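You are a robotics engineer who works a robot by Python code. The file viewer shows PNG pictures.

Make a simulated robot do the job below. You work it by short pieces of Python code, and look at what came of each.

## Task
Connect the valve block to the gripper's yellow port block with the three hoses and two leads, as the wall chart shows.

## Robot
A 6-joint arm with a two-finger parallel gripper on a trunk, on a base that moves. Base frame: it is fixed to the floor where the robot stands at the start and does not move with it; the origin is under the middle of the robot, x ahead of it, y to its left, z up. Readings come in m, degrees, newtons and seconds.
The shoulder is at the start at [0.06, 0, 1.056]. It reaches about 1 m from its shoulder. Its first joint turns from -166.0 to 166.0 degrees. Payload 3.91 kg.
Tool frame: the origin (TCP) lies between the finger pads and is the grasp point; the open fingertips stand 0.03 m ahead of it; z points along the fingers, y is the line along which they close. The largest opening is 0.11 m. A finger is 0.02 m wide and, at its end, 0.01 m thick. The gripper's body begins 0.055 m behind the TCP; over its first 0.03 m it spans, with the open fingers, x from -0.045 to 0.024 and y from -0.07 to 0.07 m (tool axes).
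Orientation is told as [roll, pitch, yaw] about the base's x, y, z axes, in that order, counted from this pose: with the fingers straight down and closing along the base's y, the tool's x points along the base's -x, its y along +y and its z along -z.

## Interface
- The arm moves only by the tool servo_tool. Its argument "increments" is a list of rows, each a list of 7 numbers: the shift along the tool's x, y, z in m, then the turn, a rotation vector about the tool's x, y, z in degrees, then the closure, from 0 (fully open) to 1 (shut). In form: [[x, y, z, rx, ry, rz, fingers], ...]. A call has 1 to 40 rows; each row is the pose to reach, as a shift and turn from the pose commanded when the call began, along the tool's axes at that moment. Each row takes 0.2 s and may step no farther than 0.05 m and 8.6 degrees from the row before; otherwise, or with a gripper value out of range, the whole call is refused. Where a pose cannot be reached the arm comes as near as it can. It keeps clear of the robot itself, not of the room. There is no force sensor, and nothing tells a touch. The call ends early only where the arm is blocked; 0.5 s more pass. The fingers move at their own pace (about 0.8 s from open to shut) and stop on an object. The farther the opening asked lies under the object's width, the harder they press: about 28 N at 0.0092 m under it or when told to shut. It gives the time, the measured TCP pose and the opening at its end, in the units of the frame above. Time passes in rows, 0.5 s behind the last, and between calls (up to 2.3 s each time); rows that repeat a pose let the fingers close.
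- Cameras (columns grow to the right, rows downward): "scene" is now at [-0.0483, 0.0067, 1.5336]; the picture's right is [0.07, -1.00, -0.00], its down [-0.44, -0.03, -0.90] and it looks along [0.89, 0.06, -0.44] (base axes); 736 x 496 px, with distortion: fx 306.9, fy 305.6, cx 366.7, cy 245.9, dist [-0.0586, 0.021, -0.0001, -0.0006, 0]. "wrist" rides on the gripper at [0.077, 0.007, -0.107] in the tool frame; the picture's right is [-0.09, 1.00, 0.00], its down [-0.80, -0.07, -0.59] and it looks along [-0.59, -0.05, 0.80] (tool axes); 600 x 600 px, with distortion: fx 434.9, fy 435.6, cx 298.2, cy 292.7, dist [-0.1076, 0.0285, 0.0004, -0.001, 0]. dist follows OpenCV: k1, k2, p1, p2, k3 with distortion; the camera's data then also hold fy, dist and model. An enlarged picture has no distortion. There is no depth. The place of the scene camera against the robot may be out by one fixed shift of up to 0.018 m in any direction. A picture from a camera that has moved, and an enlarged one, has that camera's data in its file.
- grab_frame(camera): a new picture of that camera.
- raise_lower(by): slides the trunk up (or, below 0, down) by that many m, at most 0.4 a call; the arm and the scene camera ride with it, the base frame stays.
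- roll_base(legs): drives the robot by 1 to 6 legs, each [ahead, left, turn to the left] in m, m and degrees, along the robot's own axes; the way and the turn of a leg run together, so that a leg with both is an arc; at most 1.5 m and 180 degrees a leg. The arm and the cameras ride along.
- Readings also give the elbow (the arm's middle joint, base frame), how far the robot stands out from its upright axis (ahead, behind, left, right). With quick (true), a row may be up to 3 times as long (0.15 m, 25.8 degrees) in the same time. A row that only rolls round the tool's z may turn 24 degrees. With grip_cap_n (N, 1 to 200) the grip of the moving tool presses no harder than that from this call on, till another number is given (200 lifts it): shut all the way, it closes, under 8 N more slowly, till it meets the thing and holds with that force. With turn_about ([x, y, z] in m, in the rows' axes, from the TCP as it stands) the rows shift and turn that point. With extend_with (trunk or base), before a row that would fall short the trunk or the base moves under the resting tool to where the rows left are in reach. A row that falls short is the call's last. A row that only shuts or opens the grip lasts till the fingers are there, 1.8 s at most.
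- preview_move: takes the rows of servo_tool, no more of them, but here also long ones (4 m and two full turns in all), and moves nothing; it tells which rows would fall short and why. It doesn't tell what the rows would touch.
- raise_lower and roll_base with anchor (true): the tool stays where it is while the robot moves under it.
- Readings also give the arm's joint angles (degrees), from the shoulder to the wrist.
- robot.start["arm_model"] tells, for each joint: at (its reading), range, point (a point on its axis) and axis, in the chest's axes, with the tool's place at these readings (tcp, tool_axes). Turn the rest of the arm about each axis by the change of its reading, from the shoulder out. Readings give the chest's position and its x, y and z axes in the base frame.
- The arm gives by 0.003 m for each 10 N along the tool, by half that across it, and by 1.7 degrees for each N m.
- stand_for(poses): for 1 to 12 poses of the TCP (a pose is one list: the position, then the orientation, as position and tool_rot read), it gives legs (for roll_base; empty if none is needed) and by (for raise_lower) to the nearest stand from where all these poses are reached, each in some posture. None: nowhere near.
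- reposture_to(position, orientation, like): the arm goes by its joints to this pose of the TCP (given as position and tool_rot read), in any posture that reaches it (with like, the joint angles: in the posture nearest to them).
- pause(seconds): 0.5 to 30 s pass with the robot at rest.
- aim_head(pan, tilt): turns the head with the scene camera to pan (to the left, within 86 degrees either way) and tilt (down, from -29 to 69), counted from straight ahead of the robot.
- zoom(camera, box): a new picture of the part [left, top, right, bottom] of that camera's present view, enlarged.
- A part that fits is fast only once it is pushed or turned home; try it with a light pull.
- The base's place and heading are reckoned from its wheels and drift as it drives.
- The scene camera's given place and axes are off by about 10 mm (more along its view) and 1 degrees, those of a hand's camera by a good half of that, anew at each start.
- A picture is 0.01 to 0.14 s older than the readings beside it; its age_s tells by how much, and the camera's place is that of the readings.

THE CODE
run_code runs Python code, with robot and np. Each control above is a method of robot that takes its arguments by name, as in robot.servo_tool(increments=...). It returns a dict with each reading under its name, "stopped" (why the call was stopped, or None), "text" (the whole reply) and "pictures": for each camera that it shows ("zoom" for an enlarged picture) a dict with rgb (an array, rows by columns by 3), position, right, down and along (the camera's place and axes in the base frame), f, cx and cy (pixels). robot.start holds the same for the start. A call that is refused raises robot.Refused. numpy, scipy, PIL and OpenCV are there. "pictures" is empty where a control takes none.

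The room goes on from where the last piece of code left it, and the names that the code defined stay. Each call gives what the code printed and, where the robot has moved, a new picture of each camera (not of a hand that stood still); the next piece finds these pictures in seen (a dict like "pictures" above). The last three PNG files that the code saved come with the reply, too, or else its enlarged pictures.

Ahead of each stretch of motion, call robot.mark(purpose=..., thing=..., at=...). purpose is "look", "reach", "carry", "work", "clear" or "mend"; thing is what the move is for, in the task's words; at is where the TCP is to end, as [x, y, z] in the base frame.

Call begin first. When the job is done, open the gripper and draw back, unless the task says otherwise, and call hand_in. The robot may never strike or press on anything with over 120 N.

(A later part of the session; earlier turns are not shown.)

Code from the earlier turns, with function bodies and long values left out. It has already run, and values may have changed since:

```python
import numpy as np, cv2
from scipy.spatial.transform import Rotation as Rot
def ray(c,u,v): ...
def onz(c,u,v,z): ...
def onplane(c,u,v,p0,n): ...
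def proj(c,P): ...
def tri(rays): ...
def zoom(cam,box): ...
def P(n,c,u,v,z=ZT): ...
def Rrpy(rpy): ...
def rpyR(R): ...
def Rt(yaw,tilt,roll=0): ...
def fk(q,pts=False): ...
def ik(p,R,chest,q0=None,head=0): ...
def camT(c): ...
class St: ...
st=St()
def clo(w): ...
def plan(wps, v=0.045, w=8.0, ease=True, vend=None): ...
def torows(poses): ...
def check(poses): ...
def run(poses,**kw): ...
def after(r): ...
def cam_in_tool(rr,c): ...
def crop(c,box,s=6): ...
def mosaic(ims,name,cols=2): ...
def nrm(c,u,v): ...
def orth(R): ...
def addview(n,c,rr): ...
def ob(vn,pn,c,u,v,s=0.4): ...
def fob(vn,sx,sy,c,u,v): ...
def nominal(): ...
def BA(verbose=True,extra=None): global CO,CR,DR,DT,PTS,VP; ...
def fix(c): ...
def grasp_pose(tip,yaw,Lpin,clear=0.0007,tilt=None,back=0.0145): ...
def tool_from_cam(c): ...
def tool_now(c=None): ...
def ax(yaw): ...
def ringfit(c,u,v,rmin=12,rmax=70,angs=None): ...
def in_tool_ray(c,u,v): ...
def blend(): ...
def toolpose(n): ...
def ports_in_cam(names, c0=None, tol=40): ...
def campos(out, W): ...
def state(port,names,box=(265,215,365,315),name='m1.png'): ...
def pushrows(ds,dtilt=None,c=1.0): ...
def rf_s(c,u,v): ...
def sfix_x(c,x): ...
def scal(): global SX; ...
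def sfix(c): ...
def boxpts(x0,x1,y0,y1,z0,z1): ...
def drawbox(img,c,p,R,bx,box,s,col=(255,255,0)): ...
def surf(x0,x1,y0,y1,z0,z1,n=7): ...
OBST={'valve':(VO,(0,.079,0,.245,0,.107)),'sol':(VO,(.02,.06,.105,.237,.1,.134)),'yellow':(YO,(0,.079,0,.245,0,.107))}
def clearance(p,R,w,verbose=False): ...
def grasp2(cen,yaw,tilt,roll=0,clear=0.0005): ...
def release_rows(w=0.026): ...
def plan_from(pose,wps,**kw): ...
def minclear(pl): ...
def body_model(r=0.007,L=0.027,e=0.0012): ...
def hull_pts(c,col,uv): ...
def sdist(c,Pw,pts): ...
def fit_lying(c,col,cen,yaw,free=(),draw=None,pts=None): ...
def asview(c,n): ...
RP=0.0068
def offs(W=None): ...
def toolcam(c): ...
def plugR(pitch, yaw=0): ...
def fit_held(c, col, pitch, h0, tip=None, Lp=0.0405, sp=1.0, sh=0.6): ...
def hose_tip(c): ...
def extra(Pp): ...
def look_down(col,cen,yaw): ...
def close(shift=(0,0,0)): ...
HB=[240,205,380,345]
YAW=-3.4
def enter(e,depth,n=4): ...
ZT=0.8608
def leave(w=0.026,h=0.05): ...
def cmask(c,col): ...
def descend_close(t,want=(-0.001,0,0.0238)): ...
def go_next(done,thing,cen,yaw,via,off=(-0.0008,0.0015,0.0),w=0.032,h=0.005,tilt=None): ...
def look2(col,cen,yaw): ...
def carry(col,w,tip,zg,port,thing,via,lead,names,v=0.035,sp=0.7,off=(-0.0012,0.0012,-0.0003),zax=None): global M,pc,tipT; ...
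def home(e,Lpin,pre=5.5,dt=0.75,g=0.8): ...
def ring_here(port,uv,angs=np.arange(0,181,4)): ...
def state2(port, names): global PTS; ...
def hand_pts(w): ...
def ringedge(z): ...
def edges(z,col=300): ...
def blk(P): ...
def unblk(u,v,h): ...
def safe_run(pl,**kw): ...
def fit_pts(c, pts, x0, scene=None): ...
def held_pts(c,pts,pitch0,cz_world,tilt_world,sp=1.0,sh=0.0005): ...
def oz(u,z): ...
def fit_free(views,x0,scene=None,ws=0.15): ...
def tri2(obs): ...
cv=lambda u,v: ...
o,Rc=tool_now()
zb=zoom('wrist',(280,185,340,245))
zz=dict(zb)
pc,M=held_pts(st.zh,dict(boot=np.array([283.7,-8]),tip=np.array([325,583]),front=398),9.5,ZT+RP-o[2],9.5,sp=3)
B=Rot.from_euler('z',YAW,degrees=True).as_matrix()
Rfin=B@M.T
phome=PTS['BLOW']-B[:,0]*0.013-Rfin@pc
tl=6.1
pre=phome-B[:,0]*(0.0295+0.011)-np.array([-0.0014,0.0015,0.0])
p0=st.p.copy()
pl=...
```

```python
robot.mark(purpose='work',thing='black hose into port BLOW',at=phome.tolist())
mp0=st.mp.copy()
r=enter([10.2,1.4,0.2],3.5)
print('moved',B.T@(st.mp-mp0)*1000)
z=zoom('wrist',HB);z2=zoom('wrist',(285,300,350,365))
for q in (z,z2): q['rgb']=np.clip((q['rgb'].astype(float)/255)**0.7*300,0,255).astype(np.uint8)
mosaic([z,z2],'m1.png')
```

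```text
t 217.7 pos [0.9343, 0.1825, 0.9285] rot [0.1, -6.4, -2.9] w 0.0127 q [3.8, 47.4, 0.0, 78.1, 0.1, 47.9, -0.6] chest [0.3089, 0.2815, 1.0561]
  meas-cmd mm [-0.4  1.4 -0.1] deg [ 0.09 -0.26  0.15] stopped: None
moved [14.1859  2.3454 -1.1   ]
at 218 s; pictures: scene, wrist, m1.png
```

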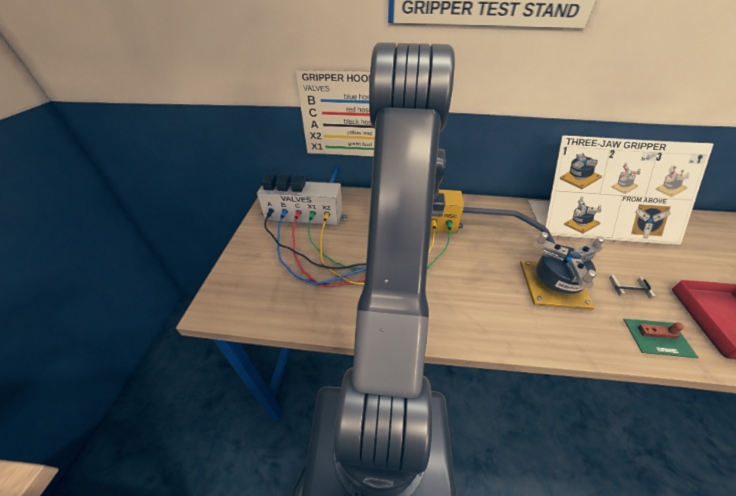

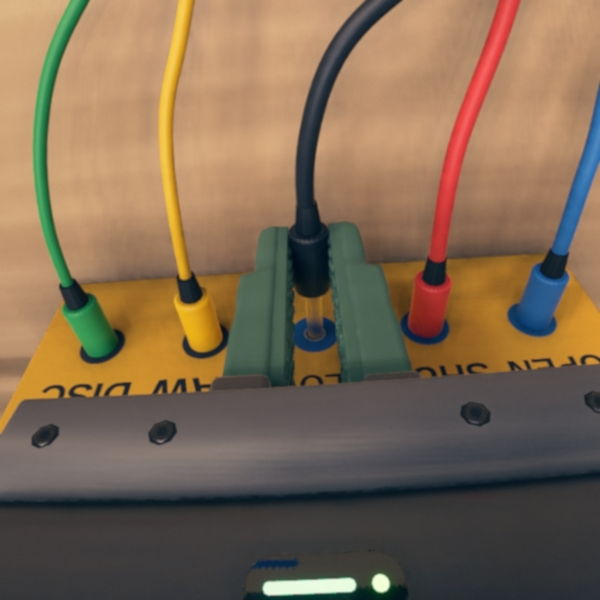

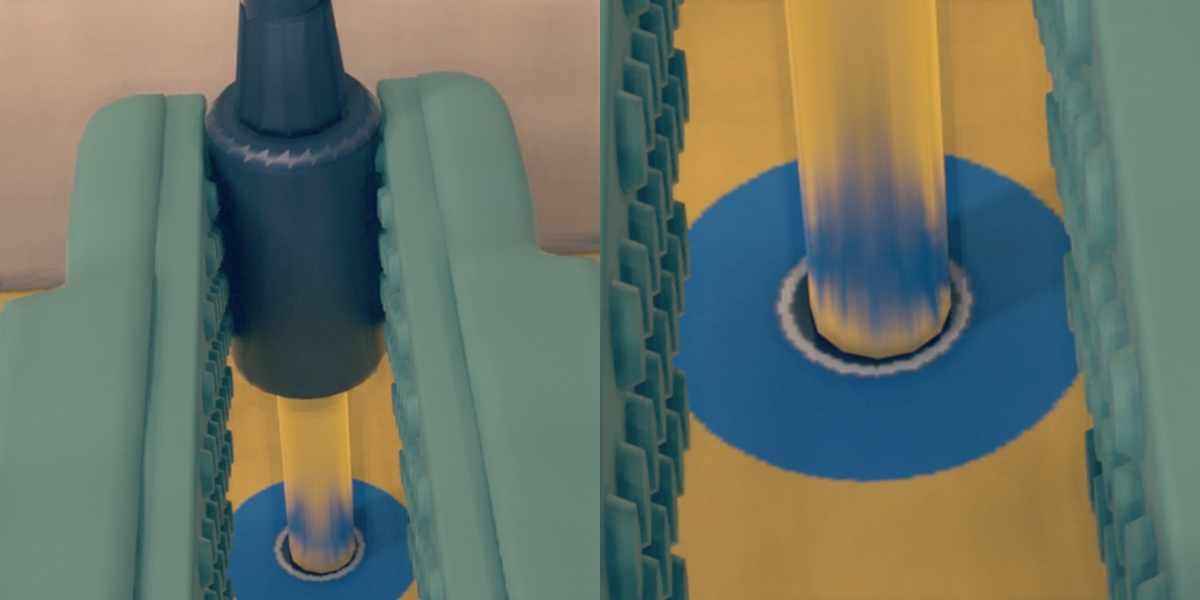

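```python
mp1=st.mp.copy()
r=home([-3.8,-0.2,0],30.3,7.0,dt=0.75)
print('moved',B.T@(st.mp-mp1)*1000)
z=zoom('wrist',HB);print('ringedge',ringedge(z));z2=zoom('wrist',(288,258,340,310));st.zA=z
for q in (z,z2): q['rgb']=np.clip((q['rgb'].astype(float)/255)**0.6*320,0,255).astype(np.uint8)
mosaic([z,z2],'m1.png')
```

```text
t 219.3 pos [0.961, 0.1798, 0.9283] rot [0.4, -6.4, -3.0] w 0.0126 q [3.9, 50.3, 0.0, 72.2, 0.5, 51.1, -0.8] chest [0.3078, 0.2809, 1.0556]
  meas-cmd mm [-7.1  0.9 -0.3] deg [0.42 0.47 0.09] stopped: None
moved [26.8131 -1.1118 -0.2   ]
ringedge 428.23126008534393
at 219 s; pictures: scene, wrist, m1.png
```

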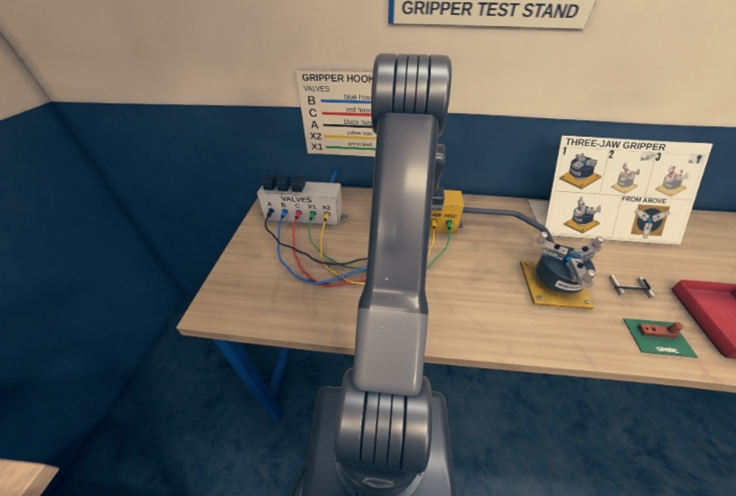

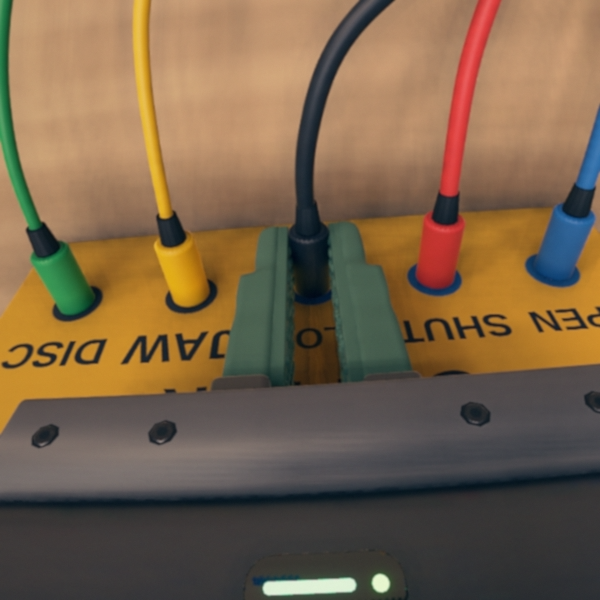

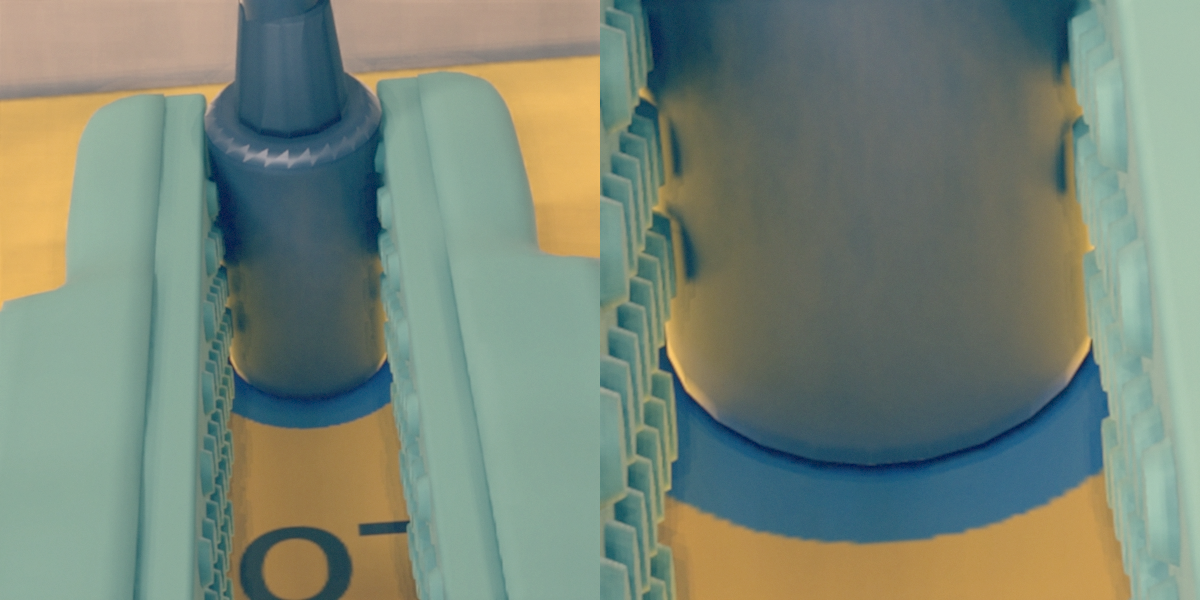

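```python
e0=ringedge(zoom('wrist',HB));mp0=st.mp.copy()
r=run(pushrows([-0.0045,-0.0072,-0.0085],[-0.4,-0.8,-1.0]))
z=zoom('wrist',HB);print('edge',e0,ringedge(z),'moved',(st.mp-mp0)*1000)
z2=zoom('wrist',(288,258,340,310))
for q in (z,z2): q['rgb']=np.clip((q['rgb'].astype(float)/255)**0.6*320,0,255).astype(np.uint8)
mosaic([z,z2],'m1.png')
```

```text
t 220.2 pos [0.9609, 0.18, 0.9283] rot [0.0, -6.6, -3.2] w 0.0126 q [3.7, 49.8, 0.0, 73.1, 0.0, 50.4, -0.2] chest [0.3106, 0.2816, 1.0563]
  meas-cmd mm [ 1.3  0.6 -0.3] deg [-0.04 -0.7  -0.16] stopped: None
edge 428.24345324950946 428.67689580159606 moved [-0.1  0.2  0. ]
at 220 s; pictures: scene, wrist, m1.png
```

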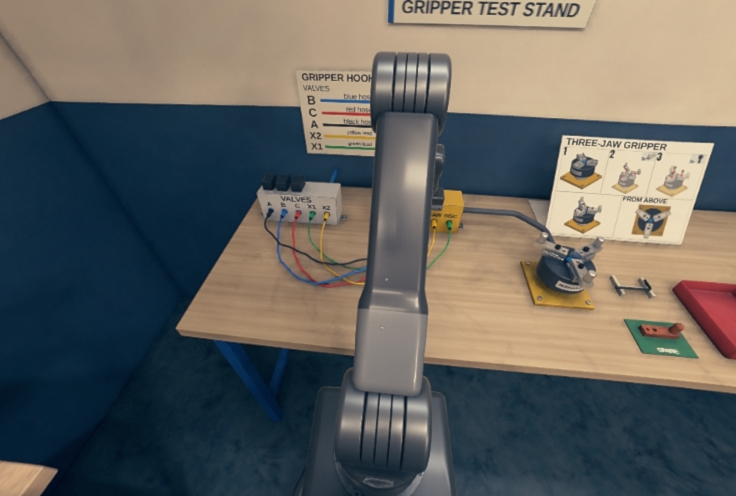

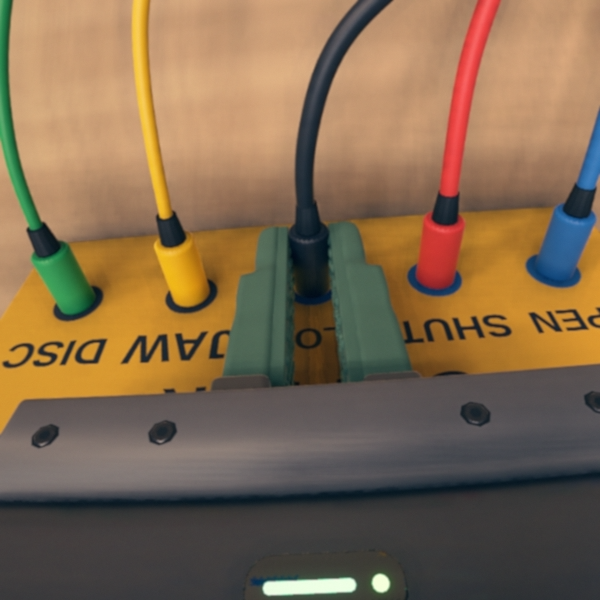

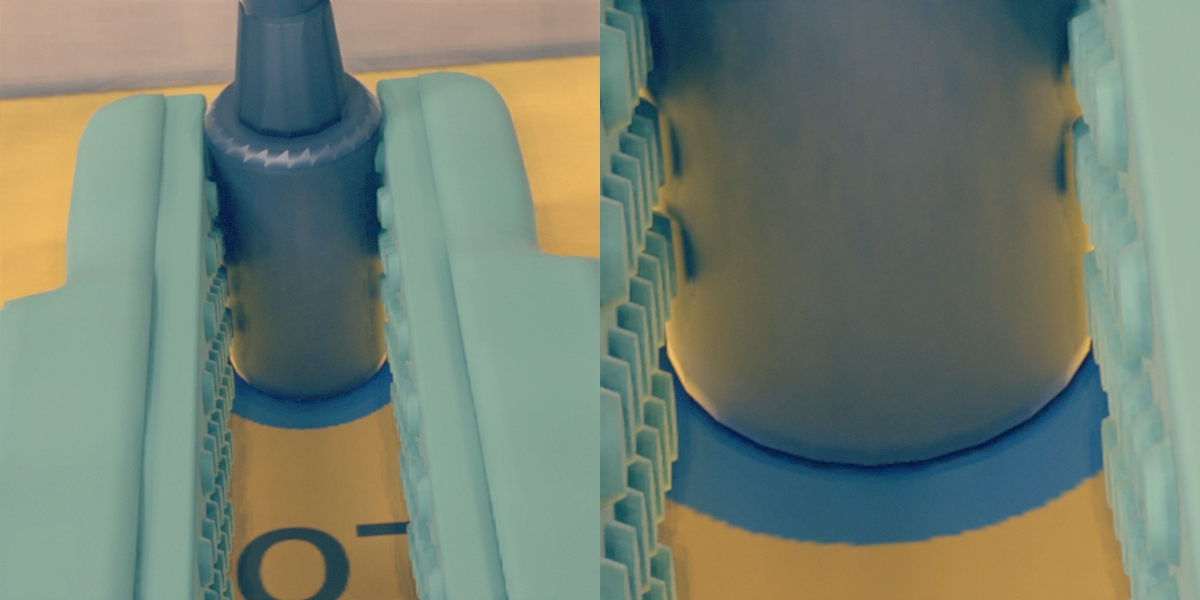

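```python
rel,up=leave()
rows1=rel+plan_from(rel[-1],[(up,st.R,clo(0.026))],ease=False,v=0.03)
end=np.array([0.80,0.17,1.10])
pl2=plan_from(rows1[-1],[(np.array([0.90,0.178,1.035]),Rt(-3.4,6),clo(0.05)),(end,Rt(-3.4,5),0.0)])
minclear(rows1+pl2);check(rows1+pl2)
robot.mark(purpose='clear',thing='black hose at port BLOW',at=end.tolist())
r=run(rows1)
za=zoom('wrist',(40,90,320,330));zb=zoom('wrist',(300,60,580,300))
r=run(pl2)
zs=zoom('scene',(245,165,365,246));zy=zoom('wrist',(150,130,480,400))
mosaic([za,zb],'m1.png');mosaic([zs],'m2.png');mosaic([zy],'m3.png')
```

```text
min clearance (0.0012, 'fing', 'yellow') row 0 of 10
q min [ 4.  20.3 72.2  0.2 51.5 -3.2  0. ] max [ 6.7 50.5 90.2  0.4 64.6 -0.8  0. ]
every row is in reach
t 221.5 pos [0.9413, 0.1839, 0.9794] rot [-0.1, -6.0, -3.2] w 0.0264 q [3.7, 44.0, 0.0, 74.5, -0.1, 55.3, -0.1] chest [0.3098, 0.2816, 1.0563]
  meas-cmd mm [-2.3  3.5  0.8] deg [-0.1  -0.1  -0.17] stopped: None
t 223.2 pos [0.7983, 0.1729, 1.101] rot [-0.2, -5.3, -3.2] w 0.1096 q [6.0, 19.8, 0.0, 90.6, 0.1, 64.2, -2.6] chest [0.3085, 0.2817, 1.0563]
  meas-cmd mm [-1.7  2.9  1. ] deg [-0.22 -0.29  0.18] stopped: None
at 223 s; pictures: scene, wrist, m1.png, m2.png, m3.png
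```

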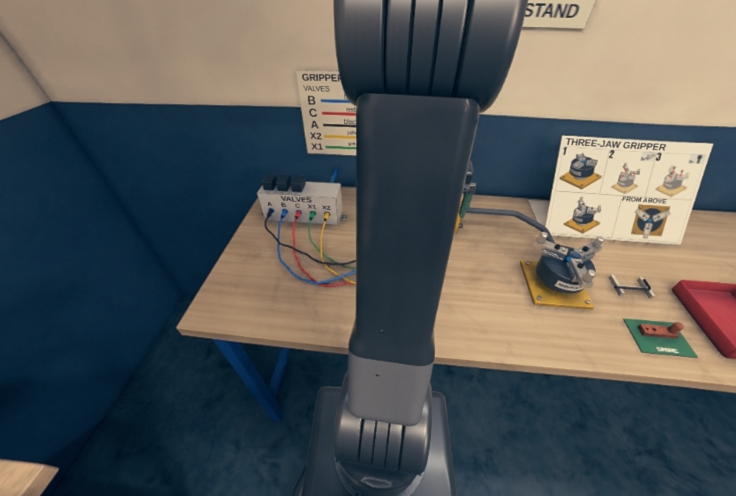

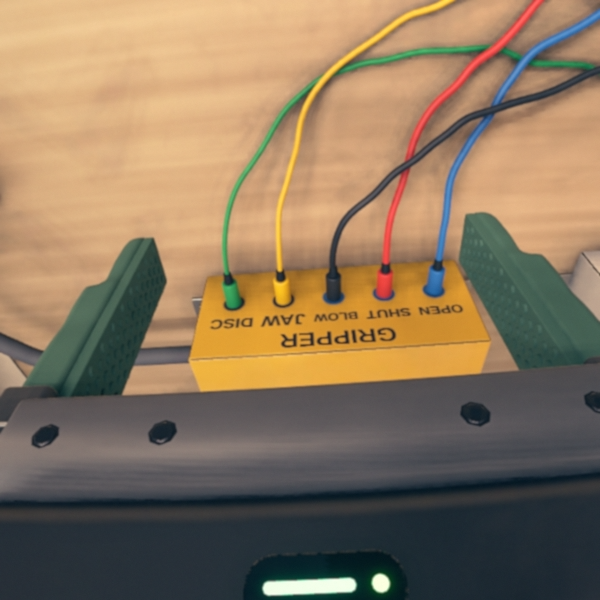

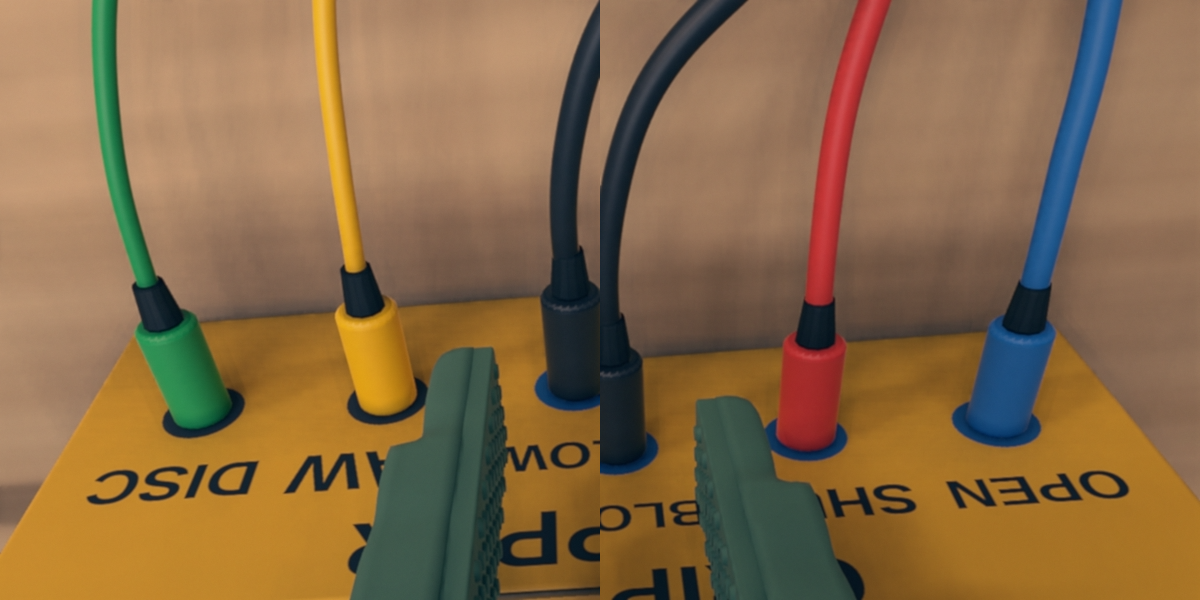

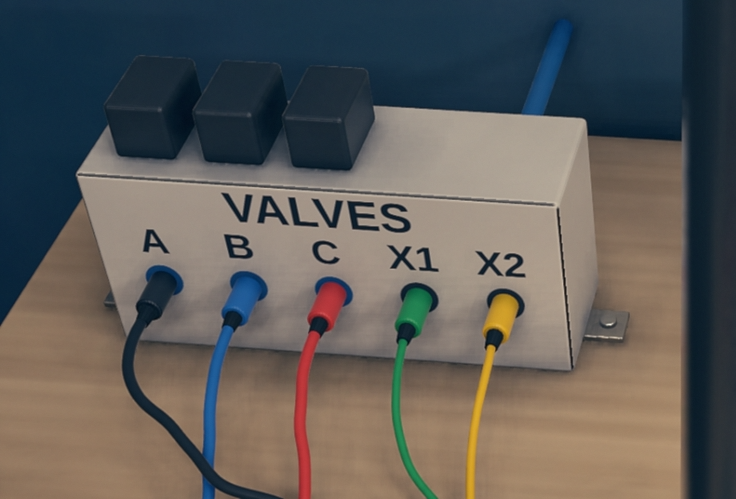

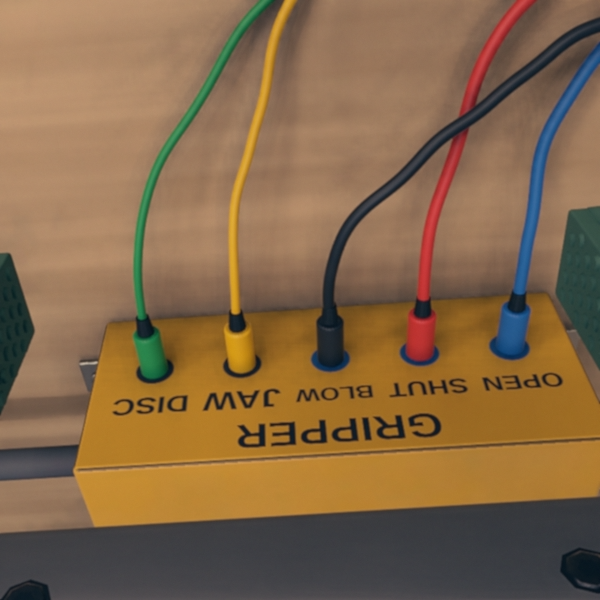

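```python
a=zoom('scene',(260,198,305,228));b=zoom('scene',(292,200,337,230))
mosaic([a],'m1.png');mosaic([b],'m2.png')
```

```text
at 223 s; pictures: m1.png, m2.png
```

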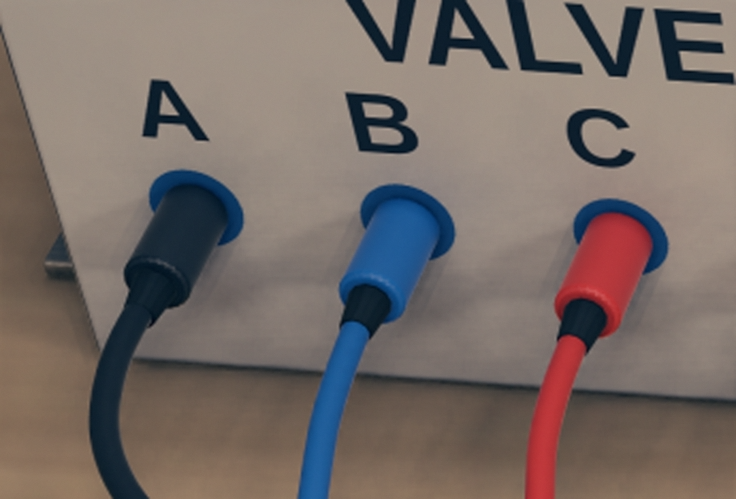

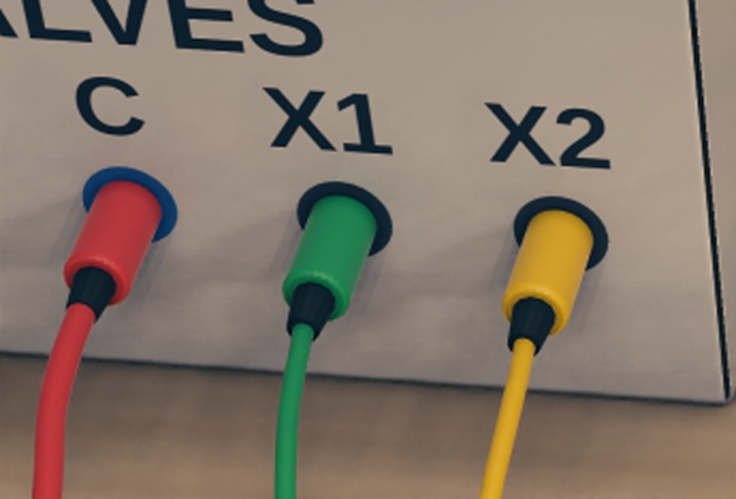

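Request:
hand_in()

```text
Handed in.
```

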